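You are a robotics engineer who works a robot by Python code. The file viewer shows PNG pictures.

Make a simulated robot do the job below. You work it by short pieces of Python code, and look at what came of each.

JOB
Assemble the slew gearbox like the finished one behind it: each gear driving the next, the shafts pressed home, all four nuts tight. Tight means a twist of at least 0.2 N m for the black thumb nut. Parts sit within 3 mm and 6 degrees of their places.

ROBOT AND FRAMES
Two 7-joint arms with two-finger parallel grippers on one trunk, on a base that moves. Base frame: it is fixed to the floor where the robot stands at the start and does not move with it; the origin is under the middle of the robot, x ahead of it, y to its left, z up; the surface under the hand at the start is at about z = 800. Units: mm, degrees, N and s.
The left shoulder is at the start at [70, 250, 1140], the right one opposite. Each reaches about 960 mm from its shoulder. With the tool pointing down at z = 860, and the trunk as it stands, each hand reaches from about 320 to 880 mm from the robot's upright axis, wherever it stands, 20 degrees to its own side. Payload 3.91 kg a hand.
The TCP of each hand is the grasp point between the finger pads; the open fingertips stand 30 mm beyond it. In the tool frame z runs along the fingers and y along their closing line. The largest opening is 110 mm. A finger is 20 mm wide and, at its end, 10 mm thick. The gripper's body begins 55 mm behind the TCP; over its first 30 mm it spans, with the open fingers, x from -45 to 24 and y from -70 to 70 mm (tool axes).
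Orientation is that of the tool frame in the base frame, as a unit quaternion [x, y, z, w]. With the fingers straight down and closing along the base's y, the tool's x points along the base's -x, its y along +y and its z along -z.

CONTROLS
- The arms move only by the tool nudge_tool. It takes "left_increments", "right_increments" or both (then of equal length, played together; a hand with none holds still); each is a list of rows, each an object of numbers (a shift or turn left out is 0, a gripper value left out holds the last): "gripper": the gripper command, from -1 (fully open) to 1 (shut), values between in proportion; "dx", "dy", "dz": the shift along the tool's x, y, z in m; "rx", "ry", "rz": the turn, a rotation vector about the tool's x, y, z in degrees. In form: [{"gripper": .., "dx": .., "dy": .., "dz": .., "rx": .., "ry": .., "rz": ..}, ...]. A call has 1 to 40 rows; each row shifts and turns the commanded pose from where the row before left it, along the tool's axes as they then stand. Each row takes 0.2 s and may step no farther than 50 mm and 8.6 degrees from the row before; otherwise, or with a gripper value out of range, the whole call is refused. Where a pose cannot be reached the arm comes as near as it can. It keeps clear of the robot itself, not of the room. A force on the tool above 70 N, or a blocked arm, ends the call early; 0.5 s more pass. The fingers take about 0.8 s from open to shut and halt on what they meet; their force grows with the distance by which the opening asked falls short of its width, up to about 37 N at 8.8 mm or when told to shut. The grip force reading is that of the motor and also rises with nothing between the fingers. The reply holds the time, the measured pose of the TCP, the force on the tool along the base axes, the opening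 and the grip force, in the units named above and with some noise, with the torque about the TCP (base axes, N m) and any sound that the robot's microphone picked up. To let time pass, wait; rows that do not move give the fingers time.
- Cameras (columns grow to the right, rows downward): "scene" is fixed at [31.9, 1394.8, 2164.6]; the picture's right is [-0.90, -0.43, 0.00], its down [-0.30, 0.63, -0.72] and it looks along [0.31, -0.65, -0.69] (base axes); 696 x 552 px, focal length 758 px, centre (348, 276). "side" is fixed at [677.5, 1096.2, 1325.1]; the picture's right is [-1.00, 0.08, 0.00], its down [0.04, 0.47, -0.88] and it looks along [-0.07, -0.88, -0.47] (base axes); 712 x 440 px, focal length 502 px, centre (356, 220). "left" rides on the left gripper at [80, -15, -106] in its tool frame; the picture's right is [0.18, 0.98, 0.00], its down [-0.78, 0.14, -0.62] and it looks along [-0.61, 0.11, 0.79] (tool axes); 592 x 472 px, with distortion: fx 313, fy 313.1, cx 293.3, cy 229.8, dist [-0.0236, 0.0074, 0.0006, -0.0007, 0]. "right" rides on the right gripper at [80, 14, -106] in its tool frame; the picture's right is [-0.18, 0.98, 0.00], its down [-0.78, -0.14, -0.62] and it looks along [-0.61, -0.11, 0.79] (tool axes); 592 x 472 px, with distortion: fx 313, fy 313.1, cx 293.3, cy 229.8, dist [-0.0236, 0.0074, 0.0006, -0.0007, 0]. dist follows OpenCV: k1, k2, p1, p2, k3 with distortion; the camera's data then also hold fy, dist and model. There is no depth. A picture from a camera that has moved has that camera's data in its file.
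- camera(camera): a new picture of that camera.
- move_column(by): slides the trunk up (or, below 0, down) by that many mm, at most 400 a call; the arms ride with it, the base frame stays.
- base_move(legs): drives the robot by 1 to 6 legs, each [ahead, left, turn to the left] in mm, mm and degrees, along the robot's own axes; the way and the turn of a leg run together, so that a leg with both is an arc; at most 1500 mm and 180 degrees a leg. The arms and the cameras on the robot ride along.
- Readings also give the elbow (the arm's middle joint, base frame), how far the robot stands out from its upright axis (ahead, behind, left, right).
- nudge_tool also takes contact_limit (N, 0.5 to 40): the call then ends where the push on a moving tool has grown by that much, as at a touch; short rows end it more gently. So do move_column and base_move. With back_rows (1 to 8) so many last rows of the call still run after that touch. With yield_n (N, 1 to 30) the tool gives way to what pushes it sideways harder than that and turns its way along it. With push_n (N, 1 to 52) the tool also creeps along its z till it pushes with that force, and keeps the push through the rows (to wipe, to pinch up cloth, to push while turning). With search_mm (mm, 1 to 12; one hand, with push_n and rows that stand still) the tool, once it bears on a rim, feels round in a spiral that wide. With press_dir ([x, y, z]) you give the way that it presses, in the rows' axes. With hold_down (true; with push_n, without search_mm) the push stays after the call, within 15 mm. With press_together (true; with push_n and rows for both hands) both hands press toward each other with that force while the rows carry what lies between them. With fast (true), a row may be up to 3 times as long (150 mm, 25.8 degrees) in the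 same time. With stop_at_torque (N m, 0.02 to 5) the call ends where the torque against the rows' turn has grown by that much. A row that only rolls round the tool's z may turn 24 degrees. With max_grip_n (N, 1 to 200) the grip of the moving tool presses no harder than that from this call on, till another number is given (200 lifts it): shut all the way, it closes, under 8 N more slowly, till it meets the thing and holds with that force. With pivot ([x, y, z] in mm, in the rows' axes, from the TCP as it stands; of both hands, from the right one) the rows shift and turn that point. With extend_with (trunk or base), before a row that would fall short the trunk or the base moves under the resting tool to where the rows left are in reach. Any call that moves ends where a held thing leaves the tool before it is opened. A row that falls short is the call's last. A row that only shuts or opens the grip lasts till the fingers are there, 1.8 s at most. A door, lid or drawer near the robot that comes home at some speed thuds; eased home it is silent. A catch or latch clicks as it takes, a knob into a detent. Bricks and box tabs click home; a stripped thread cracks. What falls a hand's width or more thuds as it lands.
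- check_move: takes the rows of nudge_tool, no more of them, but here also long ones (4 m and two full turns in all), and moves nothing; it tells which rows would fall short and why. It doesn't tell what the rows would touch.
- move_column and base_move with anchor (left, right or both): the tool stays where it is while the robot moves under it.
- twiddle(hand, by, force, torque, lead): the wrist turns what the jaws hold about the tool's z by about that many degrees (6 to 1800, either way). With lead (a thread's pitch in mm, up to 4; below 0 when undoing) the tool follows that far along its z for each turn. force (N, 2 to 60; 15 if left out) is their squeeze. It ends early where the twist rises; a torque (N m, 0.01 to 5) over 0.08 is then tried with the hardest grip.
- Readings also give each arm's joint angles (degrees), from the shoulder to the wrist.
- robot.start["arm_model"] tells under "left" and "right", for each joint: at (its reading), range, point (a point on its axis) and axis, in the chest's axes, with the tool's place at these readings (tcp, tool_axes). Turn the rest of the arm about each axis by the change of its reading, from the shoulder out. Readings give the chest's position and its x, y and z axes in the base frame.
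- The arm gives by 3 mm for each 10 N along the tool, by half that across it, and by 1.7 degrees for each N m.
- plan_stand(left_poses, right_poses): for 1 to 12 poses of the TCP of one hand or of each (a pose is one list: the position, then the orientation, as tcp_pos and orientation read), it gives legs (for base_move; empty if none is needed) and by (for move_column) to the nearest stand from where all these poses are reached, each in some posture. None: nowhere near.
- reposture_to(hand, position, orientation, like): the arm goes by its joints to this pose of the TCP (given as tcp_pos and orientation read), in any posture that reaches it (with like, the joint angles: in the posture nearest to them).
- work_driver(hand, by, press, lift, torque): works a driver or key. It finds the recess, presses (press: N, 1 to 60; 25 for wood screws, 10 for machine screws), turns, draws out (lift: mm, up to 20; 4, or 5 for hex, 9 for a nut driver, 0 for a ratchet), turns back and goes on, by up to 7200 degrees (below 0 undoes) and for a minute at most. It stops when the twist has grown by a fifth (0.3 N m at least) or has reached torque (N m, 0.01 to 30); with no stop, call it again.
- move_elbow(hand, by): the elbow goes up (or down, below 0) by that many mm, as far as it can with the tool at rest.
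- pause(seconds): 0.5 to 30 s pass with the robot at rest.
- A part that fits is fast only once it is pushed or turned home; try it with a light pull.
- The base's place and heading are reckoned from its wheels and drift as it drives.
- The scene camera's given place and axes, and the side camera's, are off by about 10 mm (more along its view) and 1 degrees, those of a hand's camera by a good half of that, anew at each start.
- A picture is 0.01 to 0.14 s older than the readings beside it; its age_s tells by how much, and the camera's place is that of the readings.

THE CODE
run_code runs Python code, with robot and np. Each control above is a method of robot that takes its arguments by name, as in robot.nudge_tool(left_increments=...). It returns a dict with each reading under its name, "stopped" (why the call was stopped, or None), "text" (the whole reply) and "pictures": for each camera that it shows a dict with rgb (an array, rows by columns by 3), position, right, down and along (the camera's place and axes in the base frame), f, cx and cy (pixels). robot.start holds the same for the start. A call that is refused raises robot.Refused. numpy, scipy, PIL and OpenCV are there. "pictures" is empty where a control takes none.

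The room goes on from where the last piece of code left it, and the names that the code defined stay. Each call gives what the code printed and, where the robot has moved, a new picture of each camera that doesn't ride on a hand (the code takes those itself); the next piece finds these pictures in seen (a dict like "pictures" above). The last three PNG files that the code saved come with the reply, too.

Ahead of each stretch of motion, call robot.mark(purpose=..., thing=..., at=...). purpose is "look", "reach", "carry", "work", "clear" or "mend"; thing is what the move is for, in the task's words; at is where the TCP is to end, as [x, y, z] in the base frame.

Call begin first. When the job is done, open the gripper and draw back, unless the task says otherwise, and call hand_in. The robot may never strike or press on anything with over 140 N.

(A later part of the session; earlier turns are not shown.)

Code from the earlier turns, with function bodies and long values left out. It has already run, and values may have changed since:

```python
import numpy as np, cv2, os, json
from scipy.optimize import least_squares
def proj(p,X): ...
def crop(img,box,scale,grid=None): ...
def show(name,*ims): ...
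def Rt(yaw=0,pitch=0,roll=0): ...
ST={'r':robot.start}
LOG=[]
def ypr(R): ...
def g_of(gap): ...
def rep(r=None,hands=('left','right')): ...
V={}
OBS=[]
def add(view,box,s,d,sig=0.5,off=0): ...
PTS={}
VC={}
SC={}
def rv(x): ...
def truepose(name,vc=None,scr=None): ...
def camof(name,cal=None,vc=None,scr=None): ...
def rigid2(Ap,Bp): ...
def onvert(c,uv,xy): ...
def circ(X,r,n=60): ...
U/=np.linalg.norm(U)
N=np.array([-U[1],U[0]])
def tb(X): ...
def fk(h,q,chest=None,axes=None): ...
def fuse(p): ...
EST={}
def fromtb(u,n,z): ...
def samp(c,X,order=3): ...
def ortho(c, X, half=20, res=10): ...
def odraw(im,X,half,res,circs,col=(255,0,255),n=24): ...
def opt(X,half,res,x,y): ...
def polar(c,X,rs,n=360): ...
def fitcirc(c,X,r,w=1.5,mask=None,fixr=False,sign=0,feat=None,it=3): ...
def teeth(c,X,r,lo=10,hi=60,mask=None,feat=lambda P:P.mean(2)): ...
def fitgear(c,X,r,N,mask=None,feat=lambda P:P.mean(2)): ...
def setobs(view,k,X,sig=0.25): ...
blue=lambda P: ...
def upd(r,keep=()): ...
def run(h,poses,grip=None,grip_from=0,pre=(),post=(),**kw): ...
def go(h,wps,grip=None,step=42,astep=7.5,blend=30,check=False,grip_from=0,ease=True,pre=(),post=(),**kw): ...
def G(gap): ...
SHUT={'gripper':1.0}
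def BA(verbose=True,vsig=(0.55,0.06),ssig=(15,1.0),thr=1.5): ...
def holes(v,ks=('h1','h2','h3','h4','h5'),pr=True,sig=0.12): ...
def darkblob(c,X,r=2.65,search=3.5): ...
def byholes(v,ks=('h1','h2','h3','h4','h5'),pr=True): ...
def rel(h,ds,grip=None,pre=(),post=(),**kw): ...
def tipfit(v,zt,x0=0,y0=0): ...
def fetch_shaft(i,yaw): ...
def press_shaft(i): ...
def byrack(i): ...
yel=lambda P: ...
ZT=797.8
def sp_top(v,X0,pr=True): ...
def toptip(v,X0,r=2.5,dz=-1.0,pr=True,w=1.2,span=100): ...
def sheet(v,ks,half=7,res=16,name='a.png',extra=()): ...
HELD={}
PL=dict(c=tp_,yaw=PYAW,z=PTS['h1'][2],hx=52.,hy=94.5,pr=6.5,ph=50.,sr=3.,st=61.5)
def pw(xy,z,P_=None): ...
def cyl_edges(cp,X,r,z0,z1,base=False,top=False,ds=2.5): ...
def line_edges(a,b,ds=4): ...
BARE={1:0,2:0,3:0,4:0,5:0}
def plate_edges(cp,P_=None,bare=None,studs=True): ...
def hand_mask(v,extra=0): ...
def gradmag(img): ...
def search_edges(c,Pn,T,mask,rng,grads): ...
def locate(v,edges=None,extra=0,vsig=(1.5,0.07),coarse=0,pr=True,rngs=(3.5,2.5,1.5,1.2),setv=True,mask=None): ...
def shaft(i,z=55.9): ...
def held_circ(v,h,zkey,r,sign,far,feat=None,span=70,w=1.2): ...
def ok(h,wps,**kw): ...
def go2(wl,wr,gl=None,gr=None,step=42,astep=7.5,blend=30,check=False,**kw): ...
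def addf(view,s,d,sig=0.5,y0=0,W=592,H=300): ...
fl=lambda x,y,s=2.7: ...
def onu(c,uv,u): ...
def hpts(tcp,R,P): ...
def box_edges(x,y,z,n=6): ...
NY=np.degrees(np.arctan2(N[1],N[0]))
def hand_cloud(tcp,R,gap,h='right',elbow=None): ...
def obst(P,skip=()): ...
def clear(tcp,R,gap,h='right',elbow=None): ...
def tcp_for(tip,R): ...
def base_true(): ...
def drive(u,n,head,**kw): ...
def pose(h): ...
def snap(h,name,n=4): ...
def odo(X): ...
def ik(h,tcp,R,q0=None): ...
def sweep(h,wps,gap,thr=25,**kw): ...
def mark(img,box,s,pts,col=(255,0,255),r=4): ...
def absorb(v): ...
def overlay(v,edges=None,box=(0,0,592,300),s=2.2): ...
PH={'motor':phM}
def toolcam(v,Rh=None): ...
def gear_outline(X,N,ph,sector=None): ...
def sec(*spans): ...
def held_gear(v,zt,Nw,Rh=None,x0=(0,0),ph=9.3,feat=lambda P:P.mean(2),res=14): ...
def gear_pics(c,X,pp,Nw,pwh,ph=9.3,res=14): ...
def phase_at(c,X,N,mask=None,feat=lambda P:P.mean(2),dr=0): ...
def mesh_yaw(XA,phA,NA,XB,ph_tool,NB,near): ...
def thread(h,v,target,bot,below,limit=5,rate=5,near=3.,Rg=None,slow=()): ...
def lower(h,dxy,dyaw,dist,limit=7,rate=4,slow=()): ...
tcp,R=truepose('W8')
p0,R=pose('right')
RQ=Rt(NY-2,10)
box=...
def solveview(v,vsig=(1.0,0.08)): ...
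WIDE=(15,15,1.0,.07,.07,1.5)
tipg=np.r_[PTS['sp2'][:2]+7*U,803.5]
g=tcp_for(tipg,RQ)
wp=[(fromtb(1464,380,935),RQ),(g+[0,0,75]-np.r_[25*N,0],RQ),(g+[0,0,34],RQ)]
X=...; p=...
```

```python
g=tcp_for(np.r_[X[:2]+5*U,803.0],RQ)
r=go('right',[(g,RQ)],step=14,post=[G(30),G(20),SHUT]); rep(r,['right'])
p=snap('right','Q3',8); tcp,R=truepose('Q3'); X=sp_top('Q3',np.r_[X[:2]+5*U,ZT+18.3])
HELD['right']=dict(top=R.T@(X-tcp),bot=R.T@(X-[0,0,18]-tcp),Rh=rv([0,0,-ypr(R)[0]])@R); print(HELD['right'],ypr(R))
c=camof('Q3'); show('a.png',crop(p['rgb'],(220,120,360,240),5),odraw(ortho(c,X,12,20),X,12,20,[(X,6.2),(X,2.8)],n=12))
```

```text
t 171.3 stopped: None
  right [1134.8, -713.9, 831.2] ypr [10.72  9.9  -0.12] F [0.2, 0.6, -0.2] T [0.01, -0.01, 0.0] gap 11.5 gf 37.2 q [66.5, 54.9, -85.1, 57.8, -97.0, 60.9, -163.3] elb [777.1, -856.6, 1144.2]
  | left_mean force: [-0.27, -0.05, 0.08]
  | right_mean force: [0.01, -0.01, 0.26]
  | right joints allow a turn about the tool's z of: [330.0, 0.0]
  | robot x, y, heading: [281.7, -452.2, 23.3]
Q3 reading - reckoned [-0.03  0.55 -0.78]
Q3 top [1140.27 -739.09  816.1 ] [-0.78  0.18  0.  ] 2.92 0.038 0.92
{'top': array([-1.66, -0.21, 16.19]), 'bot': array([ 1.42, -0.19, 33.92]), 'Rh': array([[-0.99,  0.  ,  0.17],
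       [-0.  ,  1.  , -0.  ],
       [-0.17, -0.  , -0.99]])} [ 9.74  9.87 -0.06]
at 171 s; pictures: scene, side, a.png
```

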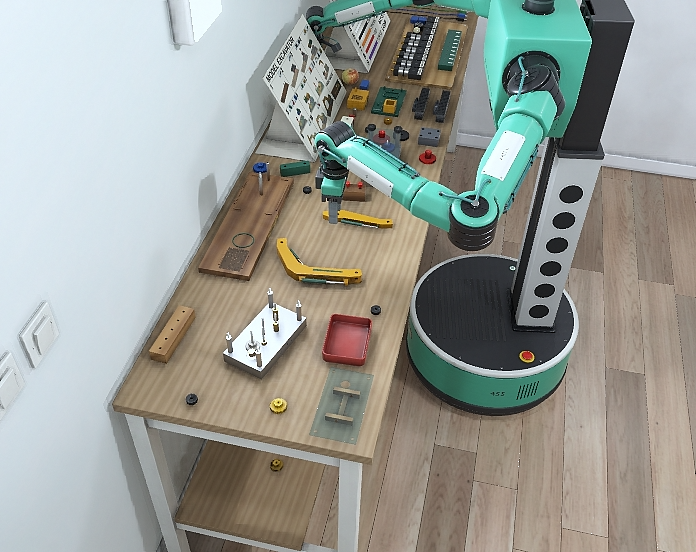

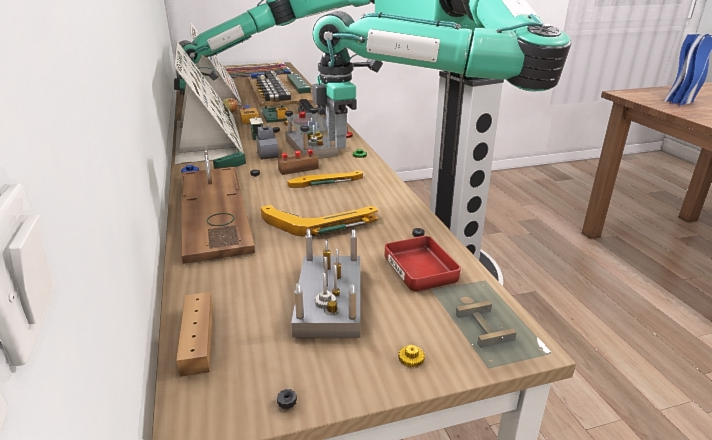

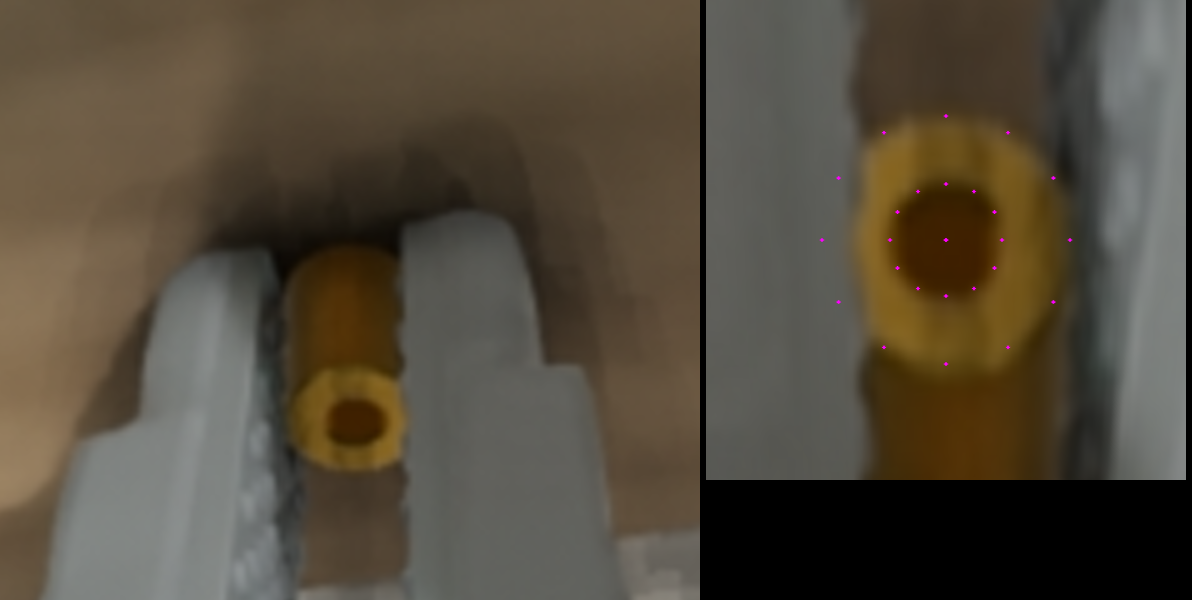

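```python
PQ=ypr(R)[1]
wp=[(tcp+[0,0,80]-np.r_[10*N,0]+np.r_[4*U,0],RQ),(fromtb(1466,380,945),RQ),(fromtb(1150,270,1010),Rt(-45,PQ))]
sweep('right',wp,14,step=25,blend=35)
robot.mark(purpose='carry',thing='18 mm spacer',at=odo(shaft(3,0)+[0,0,34]))
r=go('right',wp,step=32,blend=35); rep(r,['right'])
r=drive(405,-255,10); rep(r)
snap('left','Y0',6); snap('right','Q4',6)
ims=[]
for v in ('Y0','Q4'):
    c=camof(v); box=(0,0,592,300); ims.append(mark(crop(c['rgb'],box,2),box,2,proj(c,[PTS[k] for k in ('nut3','pinB','pinM','pinF','stkB','stkF','t1','t2','t3','t4','t5','stFR','stBR','stFL','stBL','yel','nut2','nut1','grn')])))
show('b.png',np.concatenate(ims,0))
```

```text
clear {'p1': (12.9, 'body'), 'p2': (25.3, 'body'), 'wall': (18.4, 'box'), 'apple': (51.5, 'fing')} q [  76.   49.  -82.  124. -105.  101.  -40.] err 0.0
t 176.3 stopped: None
  right [807.1, -472.1, 1011.3] ypr [-43.61   9.48   0.09] F [0.0, 1.0, -1.4] T [-0.03, -0.01, 0.0] gap 11.5 gf 37.3 q [78.0, 50.4, -83.0, 124.8, -103.9, 99.7, -40.1] elb [805.7, -822.7, 1187.8]
  | right joints allow a turn about the tool's z of: [210.0, -130.0]
  | robot x, y, heading: [281.7, -452.2, 23.3]
base [ 405.87 -268.47] 10.004331838897015 None
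t 180.2 stopped: None
  left [470.4, 701.7, 999.6] ypr [16.8   0.05 -0.47] F [-0.1, 0.1, -0.4] T [-0.01, 0.01, 0.01] gap 39.9 gf 0.0 q [58.6, 65.1, -58.4, 109.0, 79.0, -96.1, 33.6] elb [109.0, 791.9, 1153.1]
  right [650.9, 118.2, 1010.0] ypr [-44.48   9.78   0.03] F [-0.1, 0.2, -0.9] T [0.0, -0.03, 0.02] gap 11.5 gf 36.5 q [78.0, 50.2, -83.1, 124.8, -104.0, 99.9, -39.5] elb [649.2, -231.6, 1187.7]
  | robot x, y, heading: [127.1, 138.4, 22.8]
at 180 s; pictures: scene, side, b.png
```

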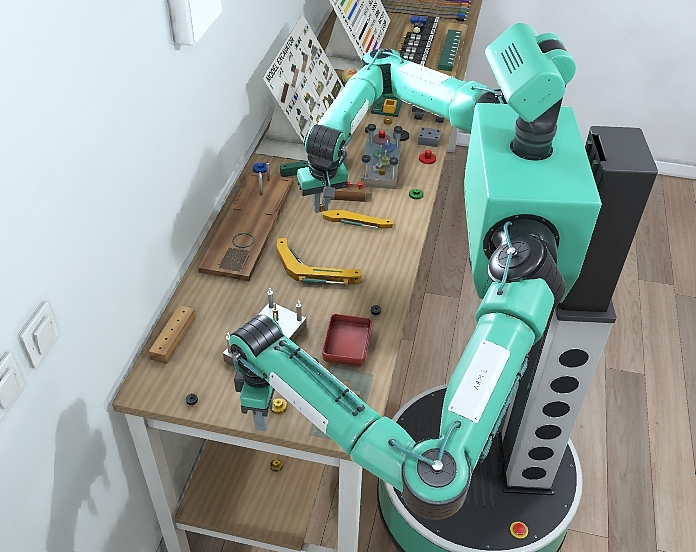

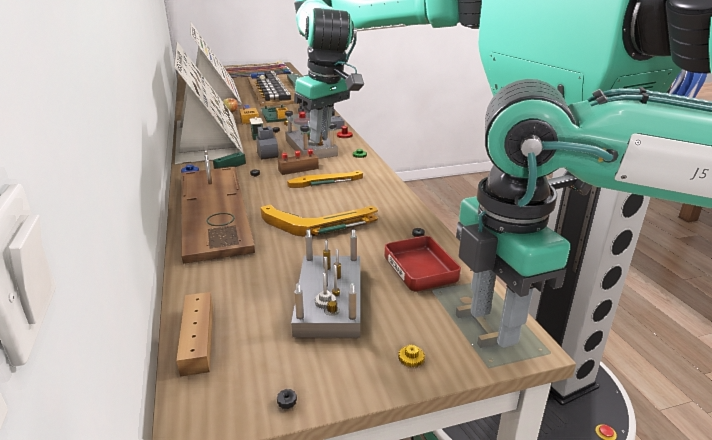

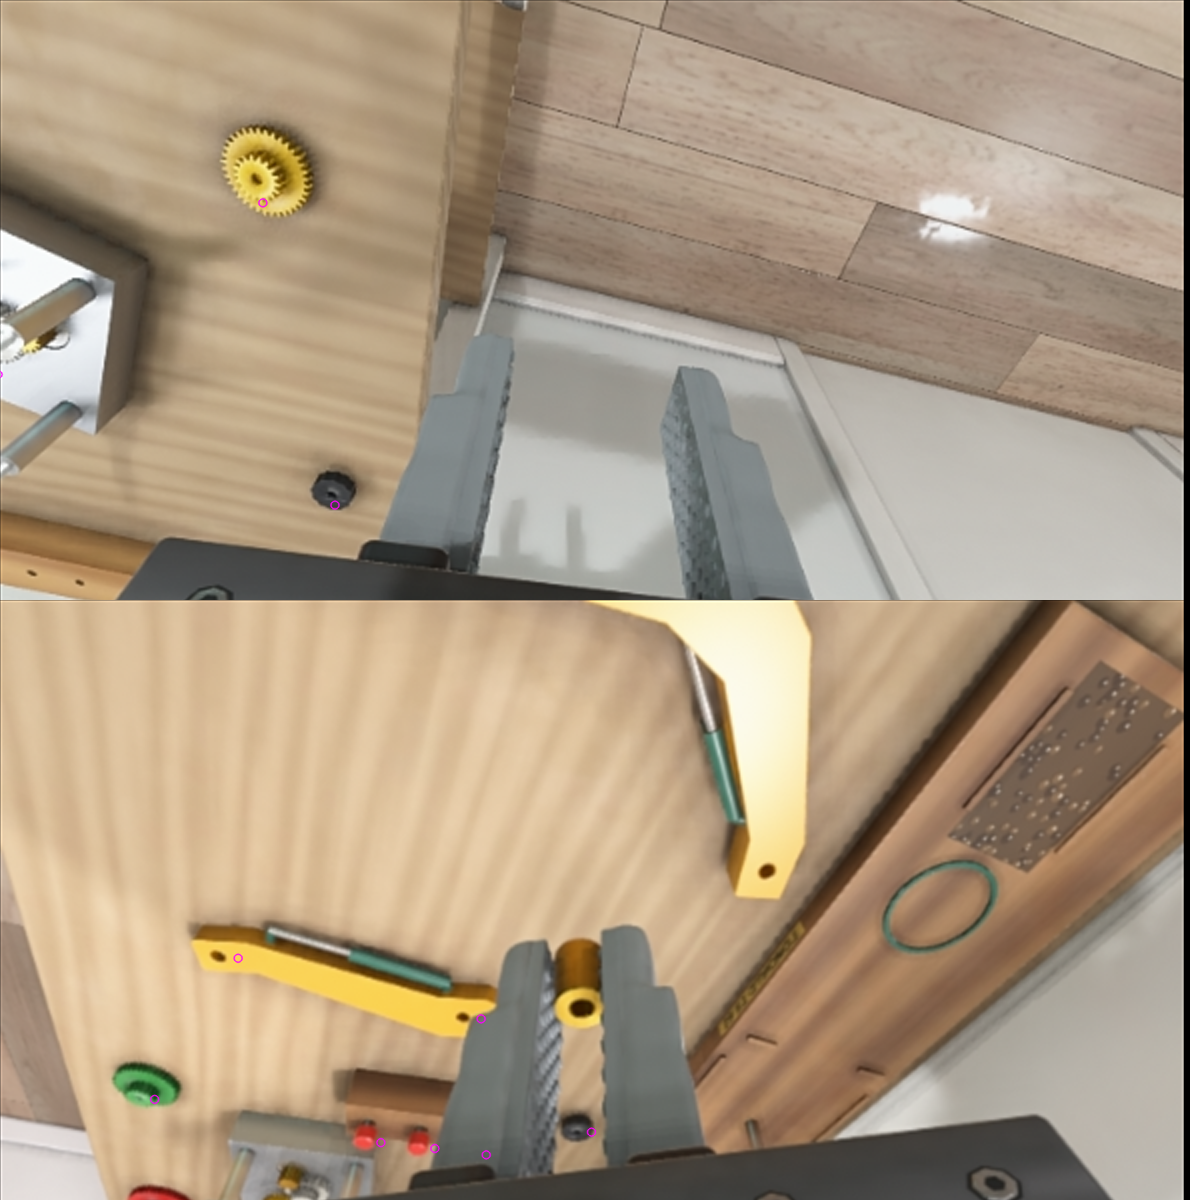

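```python
add('Y0',box,2,dict(yel=(256,178),nut1=(332,494),pFLt=(113,281),pBLt=(95,434)),0.6)
add('Q4',box,2,dict(stkF=(218,356),stkB=(462,417),grn=(140,495),pinF=(364,540),pinM=(417,545),nut3=(576,532)),0.8)
def solvestand(vs):
    st=V[vs[0]]['stand']
    def f(s): return np.concatenate([(proj(camof(o[0],scr=s),PTS[o[1]])[0]-o[2])/o[3] for o in OBS if o[0] in vs and o[1] in PTS])
    s=least_squares(f,SC[st],loss='soft_l1'); SC[st]=s.x; EST.clear()
    for v in vs: EST[V[v]['hand']]=truepose(v)
    print('stand',s.x,np.abs(s.fun).max(),tb(base_true()),base_true()[2]-NY)
solvestand(['Y0','Q4'])
STACK={1:[(17,0,8),(10,8,17)],2:[(6.3,0,9)],3:[],4:[(6.3,0,27)],5:[(6.3,0,36)]}
def plate_clear(tcp,R,gap,skip):
    P=np.concatenate([np.array([[x,s*y,z] for x in np.linspace(-10,10,9) for z in np.arange(-50,30.1,2) for y in np.linspace(gap/2,gap/2+(10 if z>13 else 16),6)]) for s in (-1,1)]); P=hpts(tcp,R,P); z=P[:,2]-PL['z']; out={}
    cyl=[(f'sh{i}',shaft(i),2.5,0,56) for i in range(1,6) if i!=skip]+[(f'part{i}',shaft(i),*c_) for i in STACK for c_ in STACK[i] if i!=skip]+[('post',pw(xy,0),6,0,62) for xy in PL['posts']]+[('motor',pw(PL['motor'],0),8,0,14)]
    for nm,X,r_,z0,z1 in cyl:
        dr=np.linalg.norm(P[:,:2]-X[:2],axis=1)-r_; dz=z-z1; d=np.where((dr>0)&(dz>0),np.hypot(dr,dz),np.maximum(dr,dz)).min(); out[nm]=min(out.get(nm,99),round(float(d),1))
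    return {k:v for k,v in out.items() if v<9}
for yaw in (-95,-90,-85,-80,-75):
    Rh=Rt(yaw,PQ); print(yaw,plate_clear(shaft(3,0)-Rh@HELD['right']['bot'],Rh,13,3),plate_clear(shaft(3,0)-Rh@HELD['right']['bot'],Rh,19,3))
```

```text
stand [15.42 -7.23 -0.88] 1.7361082974307251 [ 404.16 -258.14] 10.066192601045797
-95 {'sh2': 3.0, 'part2': 7.1, 'part4': 8.5} {'sh2': 3.0, 'part2': 7.2, 'part4': 8.4}
-90 {'sh2': 4.4, 'part2': 8.5, 'part4': 7.2} {'sh2': 4.4, 'part2': 8.5, 'part4': 6.8}
-85 {'sh2': 5.4, 'part4': 6.2} {'sh2': 5.4, 'part4': 5.2}
-80 {'sh2': 6.3, 'part4': 5.5} {'sh2': 6.3, 'sh4': 7.7, 'part4': 3.9}
-75 {'sh2': 7.1, 'sh4': 8.1, 'part4': 4.3} {'sh2': 7.2, 'sh4': 6.8, 'part4': 3.0}
at 180 s; pictures: none, as the robot has not moved
```

```python
Rh=rv([0,0,-85])@HELD['right']['Rh']; tg=shaft(3)+[0,0,16]-Rh@HELD['right']['bot']
wr=[(tg+[0,-70,45],Rh),(tg+[0,0,28],Rh),(tg,Rh)]
if ok('right',wr+[(tg-[0,0,72],Rh)]):
    r=go('right',wr,blend=30,post=[{'dx':0}]); rep(r,['right'])
    p=snap('right','Q5',6); locate('Q5',extra=(7,35),coarse=4,vsig=(3,0.15))
    print(HELD['right']['top'],held_circ('Q5','right','top',2.9,1,False,span=180),HELD['right']['bot'],held_circ('Q5','right','bot',6.2,1,False,span=55))
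    show('a.png',overlay('Q5',box=(130,0,460,290),s=3))
```

```text
t 182.9 stopped: None
  right [645.8, 421.6, 933.2] ypr [-83.99  10.01   0.21] F [-0.3, 0.0, -0.6] T [0.0, 0.0, -0.01] gap 11.5 gf 36.7 q [76.2, 3.9, -88.2, 76.0, -104.1, 97.4, -1.0] elb [654.0, 79.1, 1144.6]
  | right joints allow a turn about the tool's z of: [180.0, -170.0]
  | robot x, y, heading: [127.2, 138.3, 22.8]
Q5 reading - reckoned [-1.76 -0.72  0.48]
Q5 corr [ 0.99  0.91 -0.05  0.   -0.01 -0.22] n 197 med 0.16 tcp [667.14 407.76 933.38] [-85.1    9.94   0.25]
[-1.66 -0.21 16.19] (array([-1.48, -0.15, 16.16]), np.float64(2.89), 0.052) [ 1.42 -0.19 33.92] (array([ 2.06,  0.37, 33.81]), 6.2, 0.093)
at 183 s; pictures: scene, side, a.png
```

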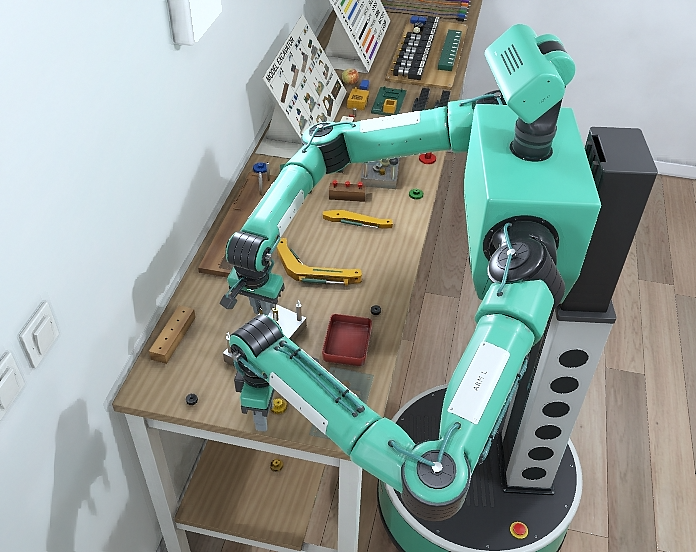

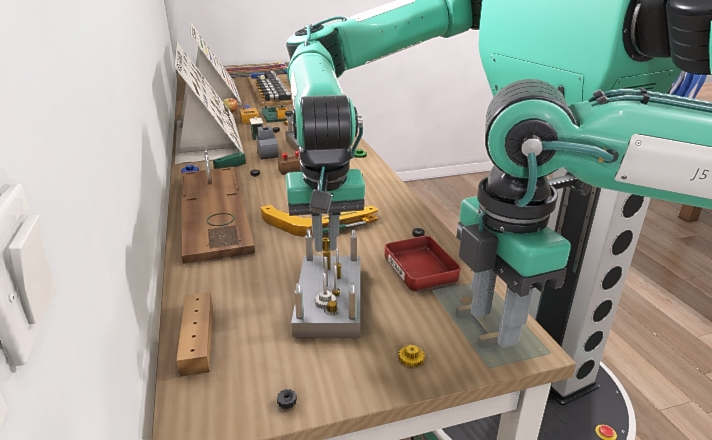

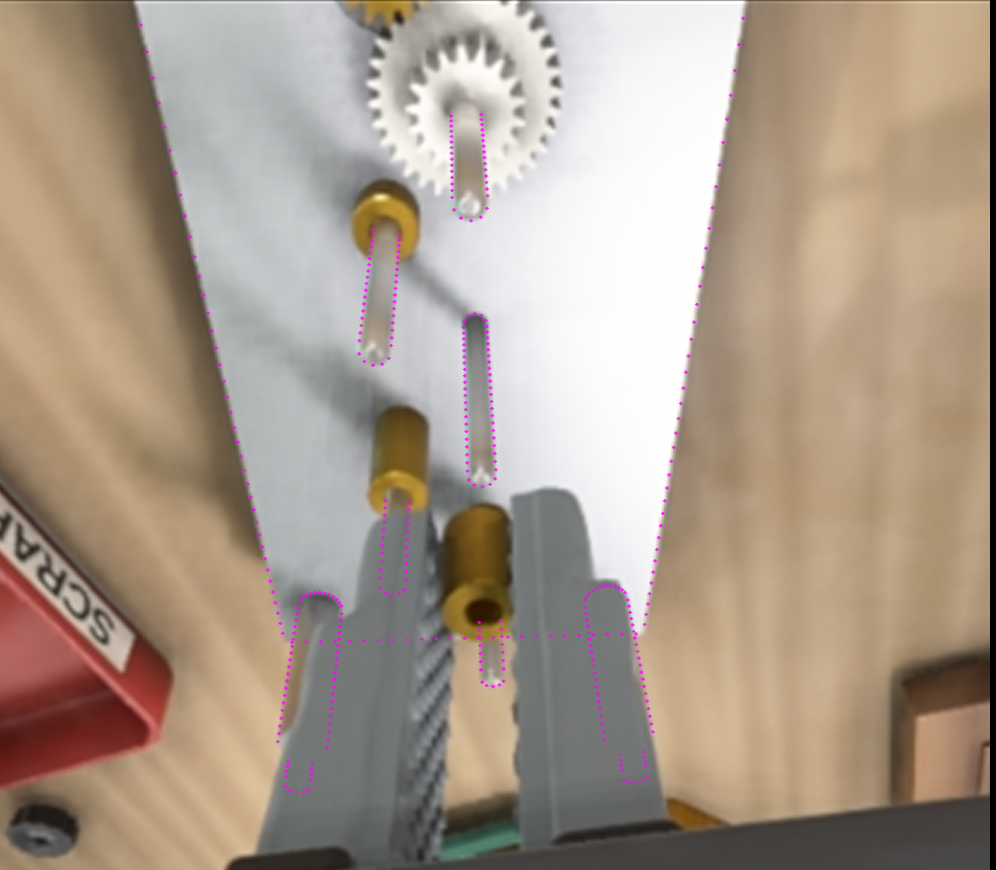

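```python
H=HELD['right']; c=toolcam('Q4',H['Rh']); T_=H['Rh']@H['top']; B_=H['Rh']@H['bot']
a=fitcirc(c,T_,2.9,w=1.2,sign=1); b=fitcirc(c,B_,6.2,w=1.2,feat=blue,sign=1,mask=lambda a:np.abs(a-172)<60,fixr=True); d=fitcirc(c,T_,6.2,w=1.2,feat=blue,sign=1,mask=lambda a:(a<60)|(a>290),fixr=True)
print(T_,a,d,B_,b)
bot=H['Rh'].T@np.r_[(a[0][:2]+b[0][:2])/2,B_[2]]; print(bot)
if np.linalg.norm(a[0][:2]-b[0][:2])<0.7:
    H['bot']=bot
    r=thread('right','Q5',shaft(3),bot,55.9+1.0,rate=6,Rg=Rh,limit=6)
    p=snap('right','Q6',4); locate('Q6',extra=(7,35)); tcp,R=truepose('Q6'); print(tcp+R@bot-shaft(3,0))
    show('a.png',crop(p['rgb'],(150,60,450,280),3))
```

```text
[  4.41  -0.23 -15.66] (array([  4.19,  -0.24, -15.66]), np.float64(2.8590775696572615), 0.03020737019944364) (array([  3.96,  -0.33, -15.66]), 6.2, 0.10084640601410921) [  4.41  -0.23 -33.66] (array([  4.78,  -0.16, -33.66]), 6.2, 0.12355925153372294)
[ 1.35 -0.17 33.93]
offset [-0.54  0.09 16.43]
t 184.8 stopped: stopped in row 7 (right hand): the force on the tool changed by as much as was asked; the commanded pose now lies on the row's line, as far along as the tool got
  right [649.8, 423.8, 917.5] ypr [-83.86   9.81  -0.45] F [0.8, -0.5, 0.1] T [0.01, 0.02, -0.04] gap 11.5 gf 36.7 q [75.2, 3.6, -88.7, 74.1, -104.4, 96.0, -2.4] elb [648.9, 82.1, 1137.9]
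  | right joints allow a turn about the tool's z of: [180.0, -170.0]
  | robot x, y, heading: [127.2, 138.3, 22.8]
  | stopped in row 7 (right hand): the force on the tool changed by as much as was asked; the commanded pose now lies on the row's line, as far along as the tool got
Q6 corr [ 0.81  1.24  0.07  0.    0.05 -0.1 ] n 189 med 0.19 tcp [670.98 408.89 918.01] [-84.91   9.72  -0.5 ]
[ 2.86  1.31 56.94]
at 185 s; pictures: scene, side, a.png
```

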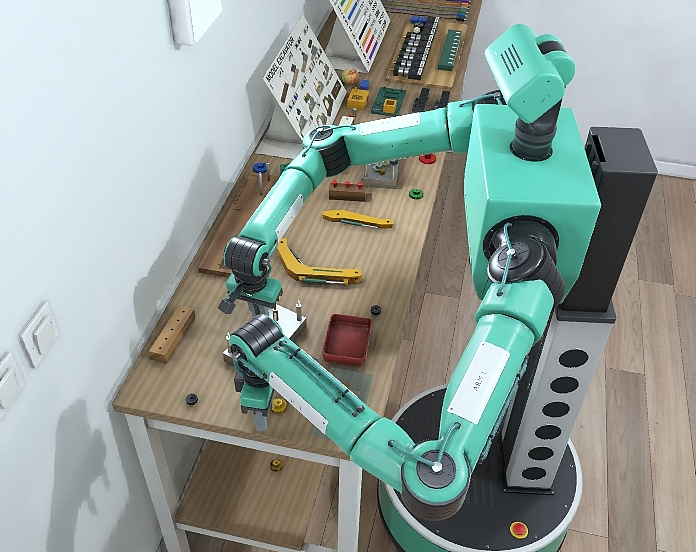

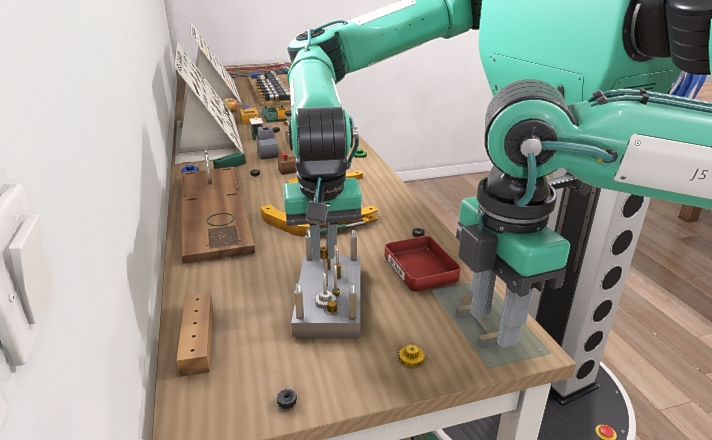

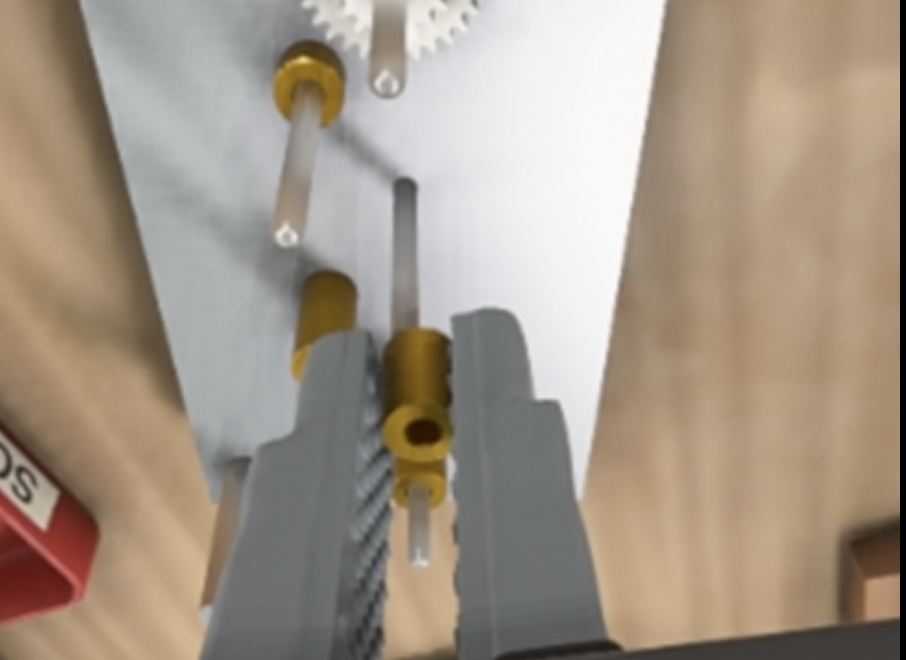

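```python
robot.mark(purpose='mend',thing='18 mm spacer',at=odo(tcp+[-2.9,-1.3,1]))
r=rel('right',[(-0.5,-0.2,1.2),(-1.2,-0.6,0),(0,0,0)]); rep(r,['right'])
p=snap('right','Q7',4); locate('Q7',extra=(7,35)); tcp,R=truepose('Q7'); print(tcp+R@bot-shaft(3))
print(held_circ('Q7','right','top',2.9,1,False,span=180))
print([l['chest position'] for l in LOG[-4:]])
```

```text
t 185.5 stopped: None
  right [646.8, 421.6, 920.5] ypr [-83.86   9.81  -0.45] F [0.3, -0.8, -0.2] T [0.01, -0.02, 0.01] gap 11.5 gf 37.7 q [75.2, 3.8, -88.6, 74.7, -104.4, 96.1, -2.0] elb [648.5, 81.2, 1136.9]
  | right joints allow a turn about the tool's z of: [180.0, -170.0]
  | robot x, y, heading: [127.2, 138.3, 22.8]
Q7 reading - reckoned [-1.24 -1.67  0.4 ]
Q7 corr [ 0.9   1.41 -0.37  0.   -0.   -0.08] n 192 med 0.21 tcp [668.97 407.82 919.24] [-84.86   9.76  -0.42]
[0.9  0.22 2.27]
(array([-1.49, -0.16, 16.16]), np.float64(2.89), 0.043)
[[132.6, 143.0, 1240.3], [132.7, 144.8, 1238.7], [132.7, 144.6, 1238.7], [132.8, 144.6, 1238.7]]
at 186 s; pictures: scene, side
```

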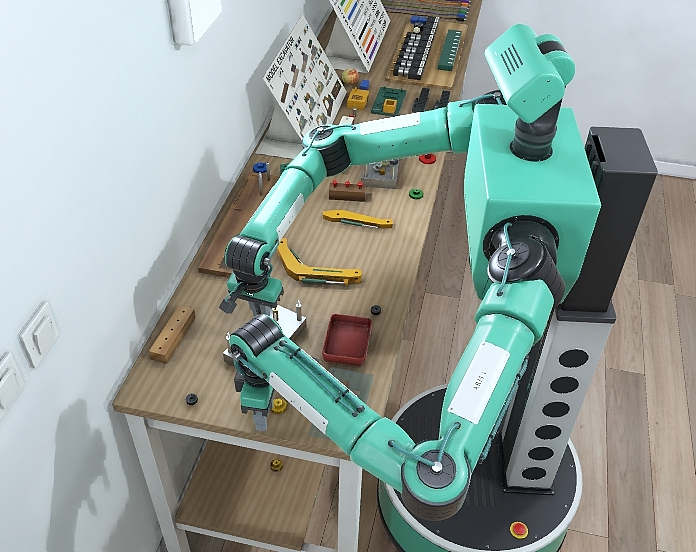

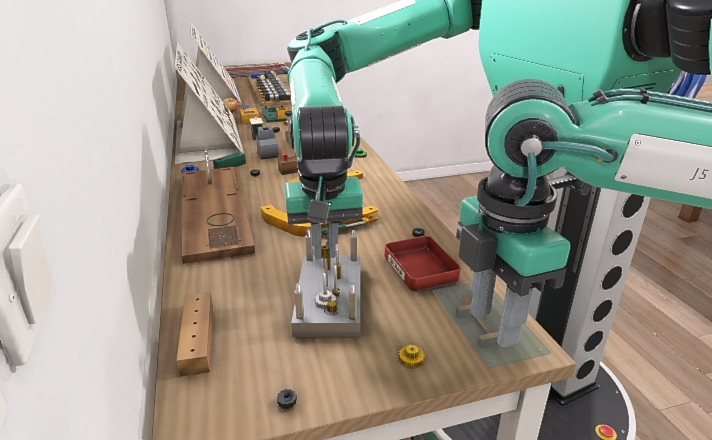

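```python
robot.mark(purpose='carry',thing='18 mm spacer',at=odo(shaft(3,0)-R@bot))
r=rel('right',[(-0.8,-0.2,-0.5)]+[(0,0,-1.3)]*4+[(0,0,-6)]*8+[(0,0,-3),(0,0,-2)],contact_limit=6); rep(r,['right'])
p=snap('right','Q8',4); locate('Q8',extra=(7,35)); tcp,R=truepose('Q8'); print(tcp+R@bot-shaft(3,0))
show('a.png',crop(p['rgb'],(150,60,450,280),3))
```

```text
t 189.3 stopped: stopped in row 15 (right hand): the force on the tool changed by as much as was asked; the commanded pose now lies on the row's line, as far along as the tool got
  right [647.1, 422.0, 866.0] ypr [-83.86   9.81  -0.45] F [1.6, 0.3, 0.2] T [0.02, -0.03, 0.0] gap 11.4 gf 36.5 q [71.7, 2.9, -91.3, 71.5, -107.0, 91.8, -3.2] elb [639.8, 83.9, 1113.6]
  | right joints allow a turn about the tool's z of: [190.0, -170.0]
  | robot x, y, heading: [127.2, 138.3, 22.8]
  | stopped in row 15 (right hand): the force on the tool changed by as much as was asked; the commanded pose now lies on the row's line, as far along as the tool got
Q8 corr [ 0.12  0.04  0.7   0.    0.03 -0.1 ] n 118 med 0.25 tcp [667.92 406.59 866.43] [-84.88   9.78  -0.45]
[-0.17 -1.02  5.37]
at 189 s; pictures: scene, side, a.png
```

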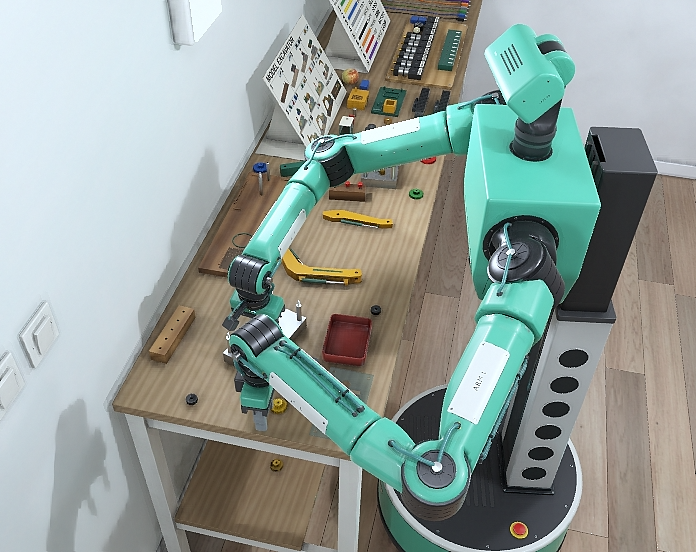

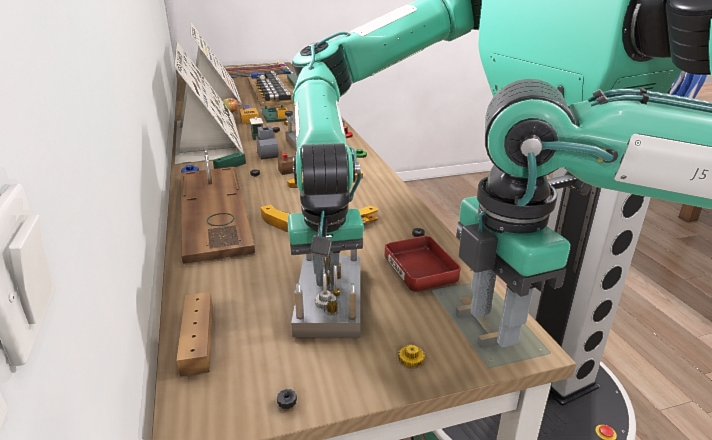

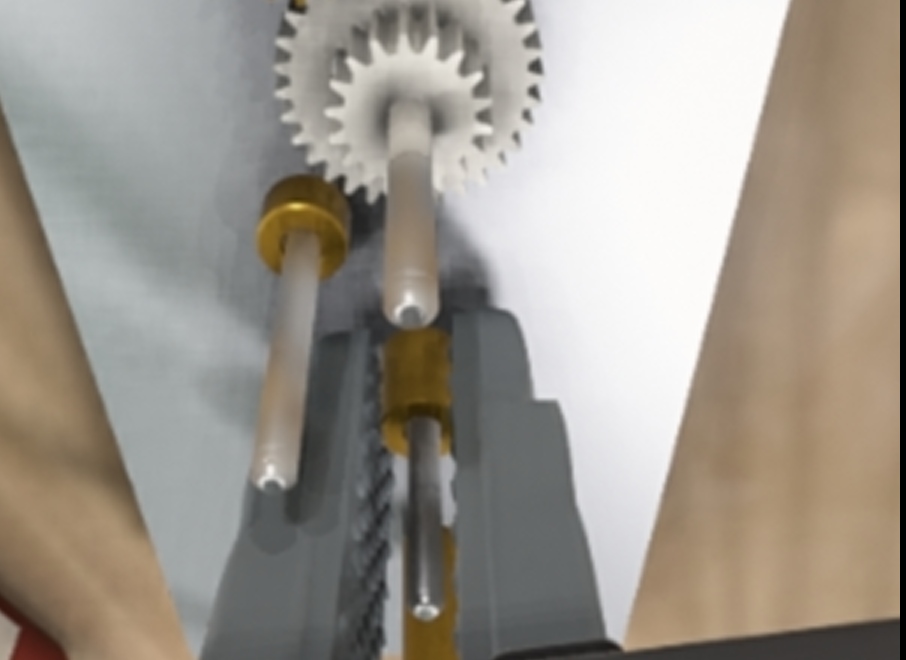

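```python
p0,R=pose('right'); BARE[3]=18; STACK[3]=[(6.3,0,18)]
robot.mark(purpose='clear',thing='18 mm spacer',at=odo(np.r_[p0[:2],935]))
r=go('right',[(np.r_[p0[:2],935],None)],step=28,ease=False,pre=[G(18)])
p=snap('right','Q9',6); locate('Q9'); c=camof('Q9')
for v in ('W9','Q5','Q9'):
    cc=camof(v); print(v,fitgear(cc,shaft(1,17),9,18,mask=sec((90,150))),shaft(1,17),fitgear(cc,shaft(1,7.7),16,32,mask=sec((30,60)))[1:])
RYl=Rt(-75); gy=np.r_[PTS['yel'][:2],838]; RG=Rt(-20); gg=np.r_[PTS['grn'][:2],838]
wl=[(gy+[0,20,110],Rt(-55)),(gy+[0,0,32],RYl)]; wr=[(np.r_[p0[:2],968],None),(fromtb(700,170,975),Rt(-45))]
if go2(wl,wr,check=True):
    robot.mark(purpose='reach',thing='yellow gear',at=odo(gy))
    r=go2(wl,wr,g_of(38),g_of(38),blend=40); rep(r)
    p=snap('left','Y1',6); c=camof('Y1'); X,ph,q=fitgear(c,PTS['yel'],9,18); print(X-PTS['yel'],ph,q,[fitgear(c,np.r_[X[:2],z],18,36) for z in (804,806)])
    show('a.png',crop(V['Q9']['rgb'],(180,0,400,240),2.6),crop(p['rgb'],(150,60,450,260),3))
```

```text
Q9 reading - reckoned [-0.68 -0.61  0.57]
Q9 corr [ 0.73  0.95 -0.56  0.01  0.03 -0.08] n 186 med 0.17 tcp [667.98 406.92 935.01] [-84.88   9.75  -0.48]
W9 (array([671.01, 448.77, 844.4 ]), np.float64(7.571644433618256), np.float64(0.3874765845275116)) [671.01 448.91 844.4 ] (np.float64(-2.888855976593053), np.float64(0.19584500564810028))
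Q5 (array([670.98, 448.65, 844.4 ]), np.float64(7.874217339912382), np.float64(0.4148966092074085)) [671.01 448.91 844.4 ] (np.float64(-1.8876399233053878), np.float64(0.15871491515972366))
Q9 (array([670.93, 448.63, 844.4 ]), np.float64(7.923171768494992), np.float64(0.42006517301053187)) [671.01 448.91 844.4 ] (np.float64(-1.248921461866368), np.float64(0.14187516024452107))
t 195.0 stopped: None
  left [525.7, 565.2, 870.5] ypr [-73.99  -0.23   0.11] F [-0.2, 0.4, -0.4] T [-0.02, 0.02, -0.01] gap 37.5 gf 0.0 q [56.4, 48.0, -73.6, 107.1, 66.1, -87.6, -40.4] elb [206.0, 750.5, 1082.0]
  right [607.7, -55.9, 976.5] ypr [-44.31   0.13   0.3 ] F [-0.1, 0.0, 0.1] T [0.01, 0.02, -0.02] gap 38.2 gf 0.1 q [71.5, 84.6, -84.6, 137.0, -101.2, 82.2, -59.8] elb [494.6, -407.2, 1220.3]
  | left joints allow a turn about the tool's z of: [130.0, -230.0]
  | right joints allow a turn about the tool's z of: [230.0, -110.0]
  | robot x, y, heading: [127.2, 138.3, 22.8]
Y1 reading - reckoned [-1.88  1.49 -0.98]
[-1.77  0.87  0.  ] 1.5891551652665186 0.4873498974937269 [(array([548.36, 551.81, 804.  ]), np.float64(-1.8633969525188776), np.float64(0.5722002263384064)), (array([547.91, 552.72, 806.  ]), np.float64(-1.8757953981669846), np.float64(0.5630804246539266))]
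at 195 s; pictures: scene, side, a.png
```

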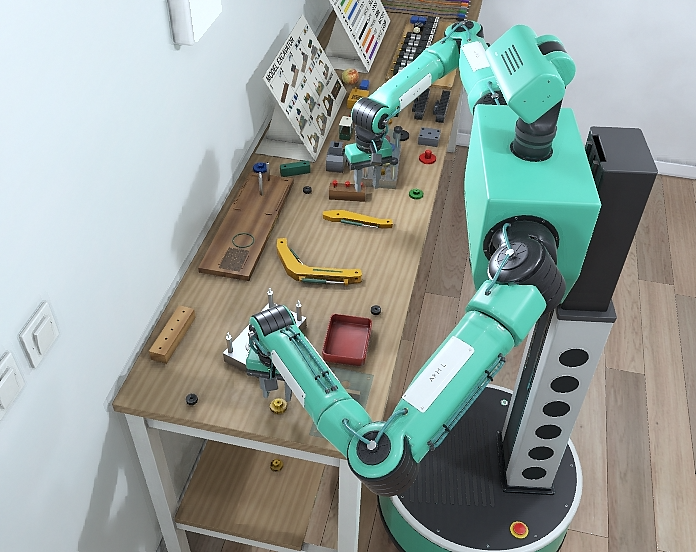

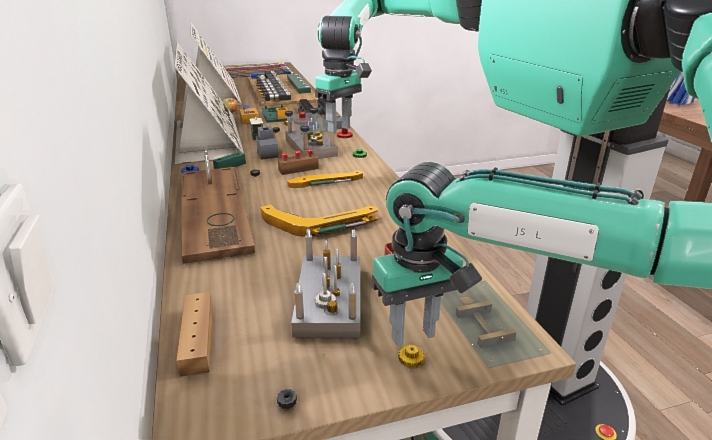

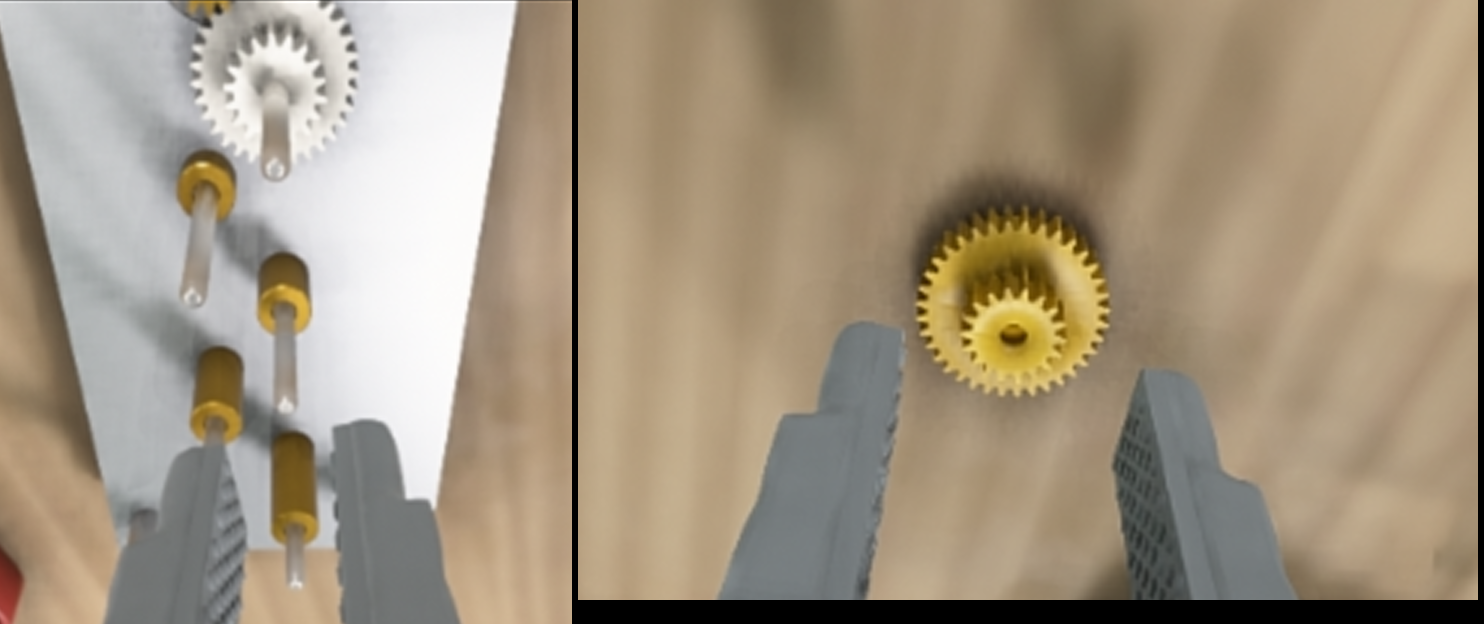

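```python
PH['p1']=7.9
def grip_gear(h,v,X,php,phw,Nw,near,ztip=807.8,pitch=0,gap=32):
    yaw=php+np.round((near-php)/20)*20; Rg=Rt(yaw,pitch); EST[h]=truepose(v)
    g=tcp_for(np.r_[X[:2],ztip],Rg)
    r=go(h,[(g,Rg)],g_of(gap),step=14,post=[G(24),SHUT]); rep(r,[h])
    p=snap(h,v+'g',6); tcp,R=truepose(v+'g'); y=ypr(R)[0]; Rh=rv([0,0,-y])@R
    HELD[h]=dict(Rh=Rh,zt=tcp[2]-X[2],php=(php-y+10)%20-10,phw=(phw-y+180/Nw)%(360/Nw)-180/Nw,N=Nw,x=(Rh@R.T@(X-tcp))[:2]); print(HELD[h])
def held_pinion(h,v,feat=lambda P:P.mean(2),pic=True,ph=9.3):
    H=HELD[h]; c=toolcam(v,H['Rh']); T0=np.r_[H['x'][0],-0.15,-H['zt']]; az=188 if h=='left' else 172
    Xp,pp,qp=fitgear(c,T0,9,18,mask=sec((180,48),(0,45)),feat=feat); Xb,rb,eb=fitcirc(c,T0,2.7,w=1.0)
    pw1=phase_at(c,np.r_[Xp[0],-0.15,-H['zt']-ph],H['N'],sec((az,25)),feat=feat)
    print(v,'pinion',Xp,round(pp,2),round(qp,2),'bore',Xb,round(rb,2),round(eb,2),'wheel phase',pw1,'expected',round(H['php'],2),round(H['phw'],2))
    if pic: show('a.png',*gear_pics(c,Xp,pp,H['N'],pw1[0],ph))
    return Xp,pp,Xb,pw1[0]
grip_gear('left','Y1',X,1.5,-1.88,36,-78)
H=HELD['left']; psi=mesh_yaw(shaft(1),PH['p1'],18,shaft(2),H['phw'],36,-92); Rh=rv([0,0,psi])@H['Rh']; H['bot']=H['Rh'].T@np.r_[H['x'][0],-0.15,-H['zt']-17]
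print(psi,plate_clear(shaft(2,9)-Rh@H['bot'],Rh,25,2))
tcp,R=pose('left'); tg=shaft(2)+[0,0,13]-Rh@H['bot']
if 14.5<ST['r']['left_finger_gap']<19:
    robot.mark(purpose='carry',thing='yellow gear',at=odo(shaft(2,9)-Rh@H['bot']))
    r=go('left',[(np.r_[tcp[:2],tg[2]+20],None),(tg+[0,0,22],Rh),(tg,Rh)],step=35,blend=35,post=[{'dx':0}]); rep(r,['left'])
    p=snap('left','Y2',6); locate('Y2',extra=(21,41),coarse=3,vsig=(3,0.15))
    held_pinion('left','Y1g',pic=False); held_pinion('left','Y2'); show('b.png',overlay('Y2',box=(130,0,460,290),s=2.5))
```

```text
t 197.3 stopped: None
  left [527.6, 564.4, 839.2] ypr [-77.66   0.04  -0.41] F [-0.6, -2.4, 2.0] T [-0.04, 0.05, -0.02] gap 16.0 gf 37.3 q [54.5, 47.1, -74.9, 104.3, 64.4, -84.7, -45.2] elb [205.6, 745.1, 1073.9]
  | left_mean force: [0.27, -0.34, 1.51]
  | right_mean force: [0.15, -0.13, 0.03]
  | left joints allow a turn about the tool's z of: [130.0, -240.0]
  | robot x, y, heading: [127.2, 138.3, 22.8]
Y1g reading - reckoned [ 0.88 -0.98  1.39]
{'Rh': array([[-1.  ,  0.  ,  0.  ],
       [ 0.  ,  1.  , -0.01],
       [-0.  , -0.01, -1.  ]]), 'zt': np.float64(24.072271043879255), 'php': np.float64(-0.006794340082407757), 'phw': np.float64(-3.386794340082403), 'N': 36, 'x': array([-1.14, -0.67])}
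-90.83095777567603 {'part1': 3.6, 'part3': 7.8}
t 200.1 stopped: None
  left [633.5, 441.6, 937.4] ypr [-90.16   0.24  -0.08] F [-0.4, -0.4, -0.5] T [0.03, -0.03, -0.02] gap 16.0 gf 36.9 q [65.8, 26.4, -74.1, 95.9, 68.9, -96.2, -47.8] elb [347.9, 675.8, 1094.6]
  | left joints allow a turn about the tool's z of: [120.0, -230.0]
  | robot x, y, heading: [127.2, 138.3, 22.8]
Y2 reading - reckoned [-0.31 -0.4   0.03]
Y2 corr [ 0.42  0.8   0.42  0.01 -0.09 -0.11] n 268 med 0.1 tcp [653.9  427.6  937.82] [-91.27   0.22   0.01]
Y1g pinion [  1.14   0.24 -24.07] 3.6 0.14 bore [ -0.85  -1.1  -24.07] 3.66 0.23 wheel phase (-2.76, 0.45) expected -0.01 -3.39
Y2 pinion [  0.91   0.28 -24.07] 5.38 0.13 bore [  1.07  -0.45 -24.07] 2.37 0.15 wheel phase (-2.22, 0.23) expected -0.01 -3.39
at 200 s; pictures: scene, side, a.png, b.png
```

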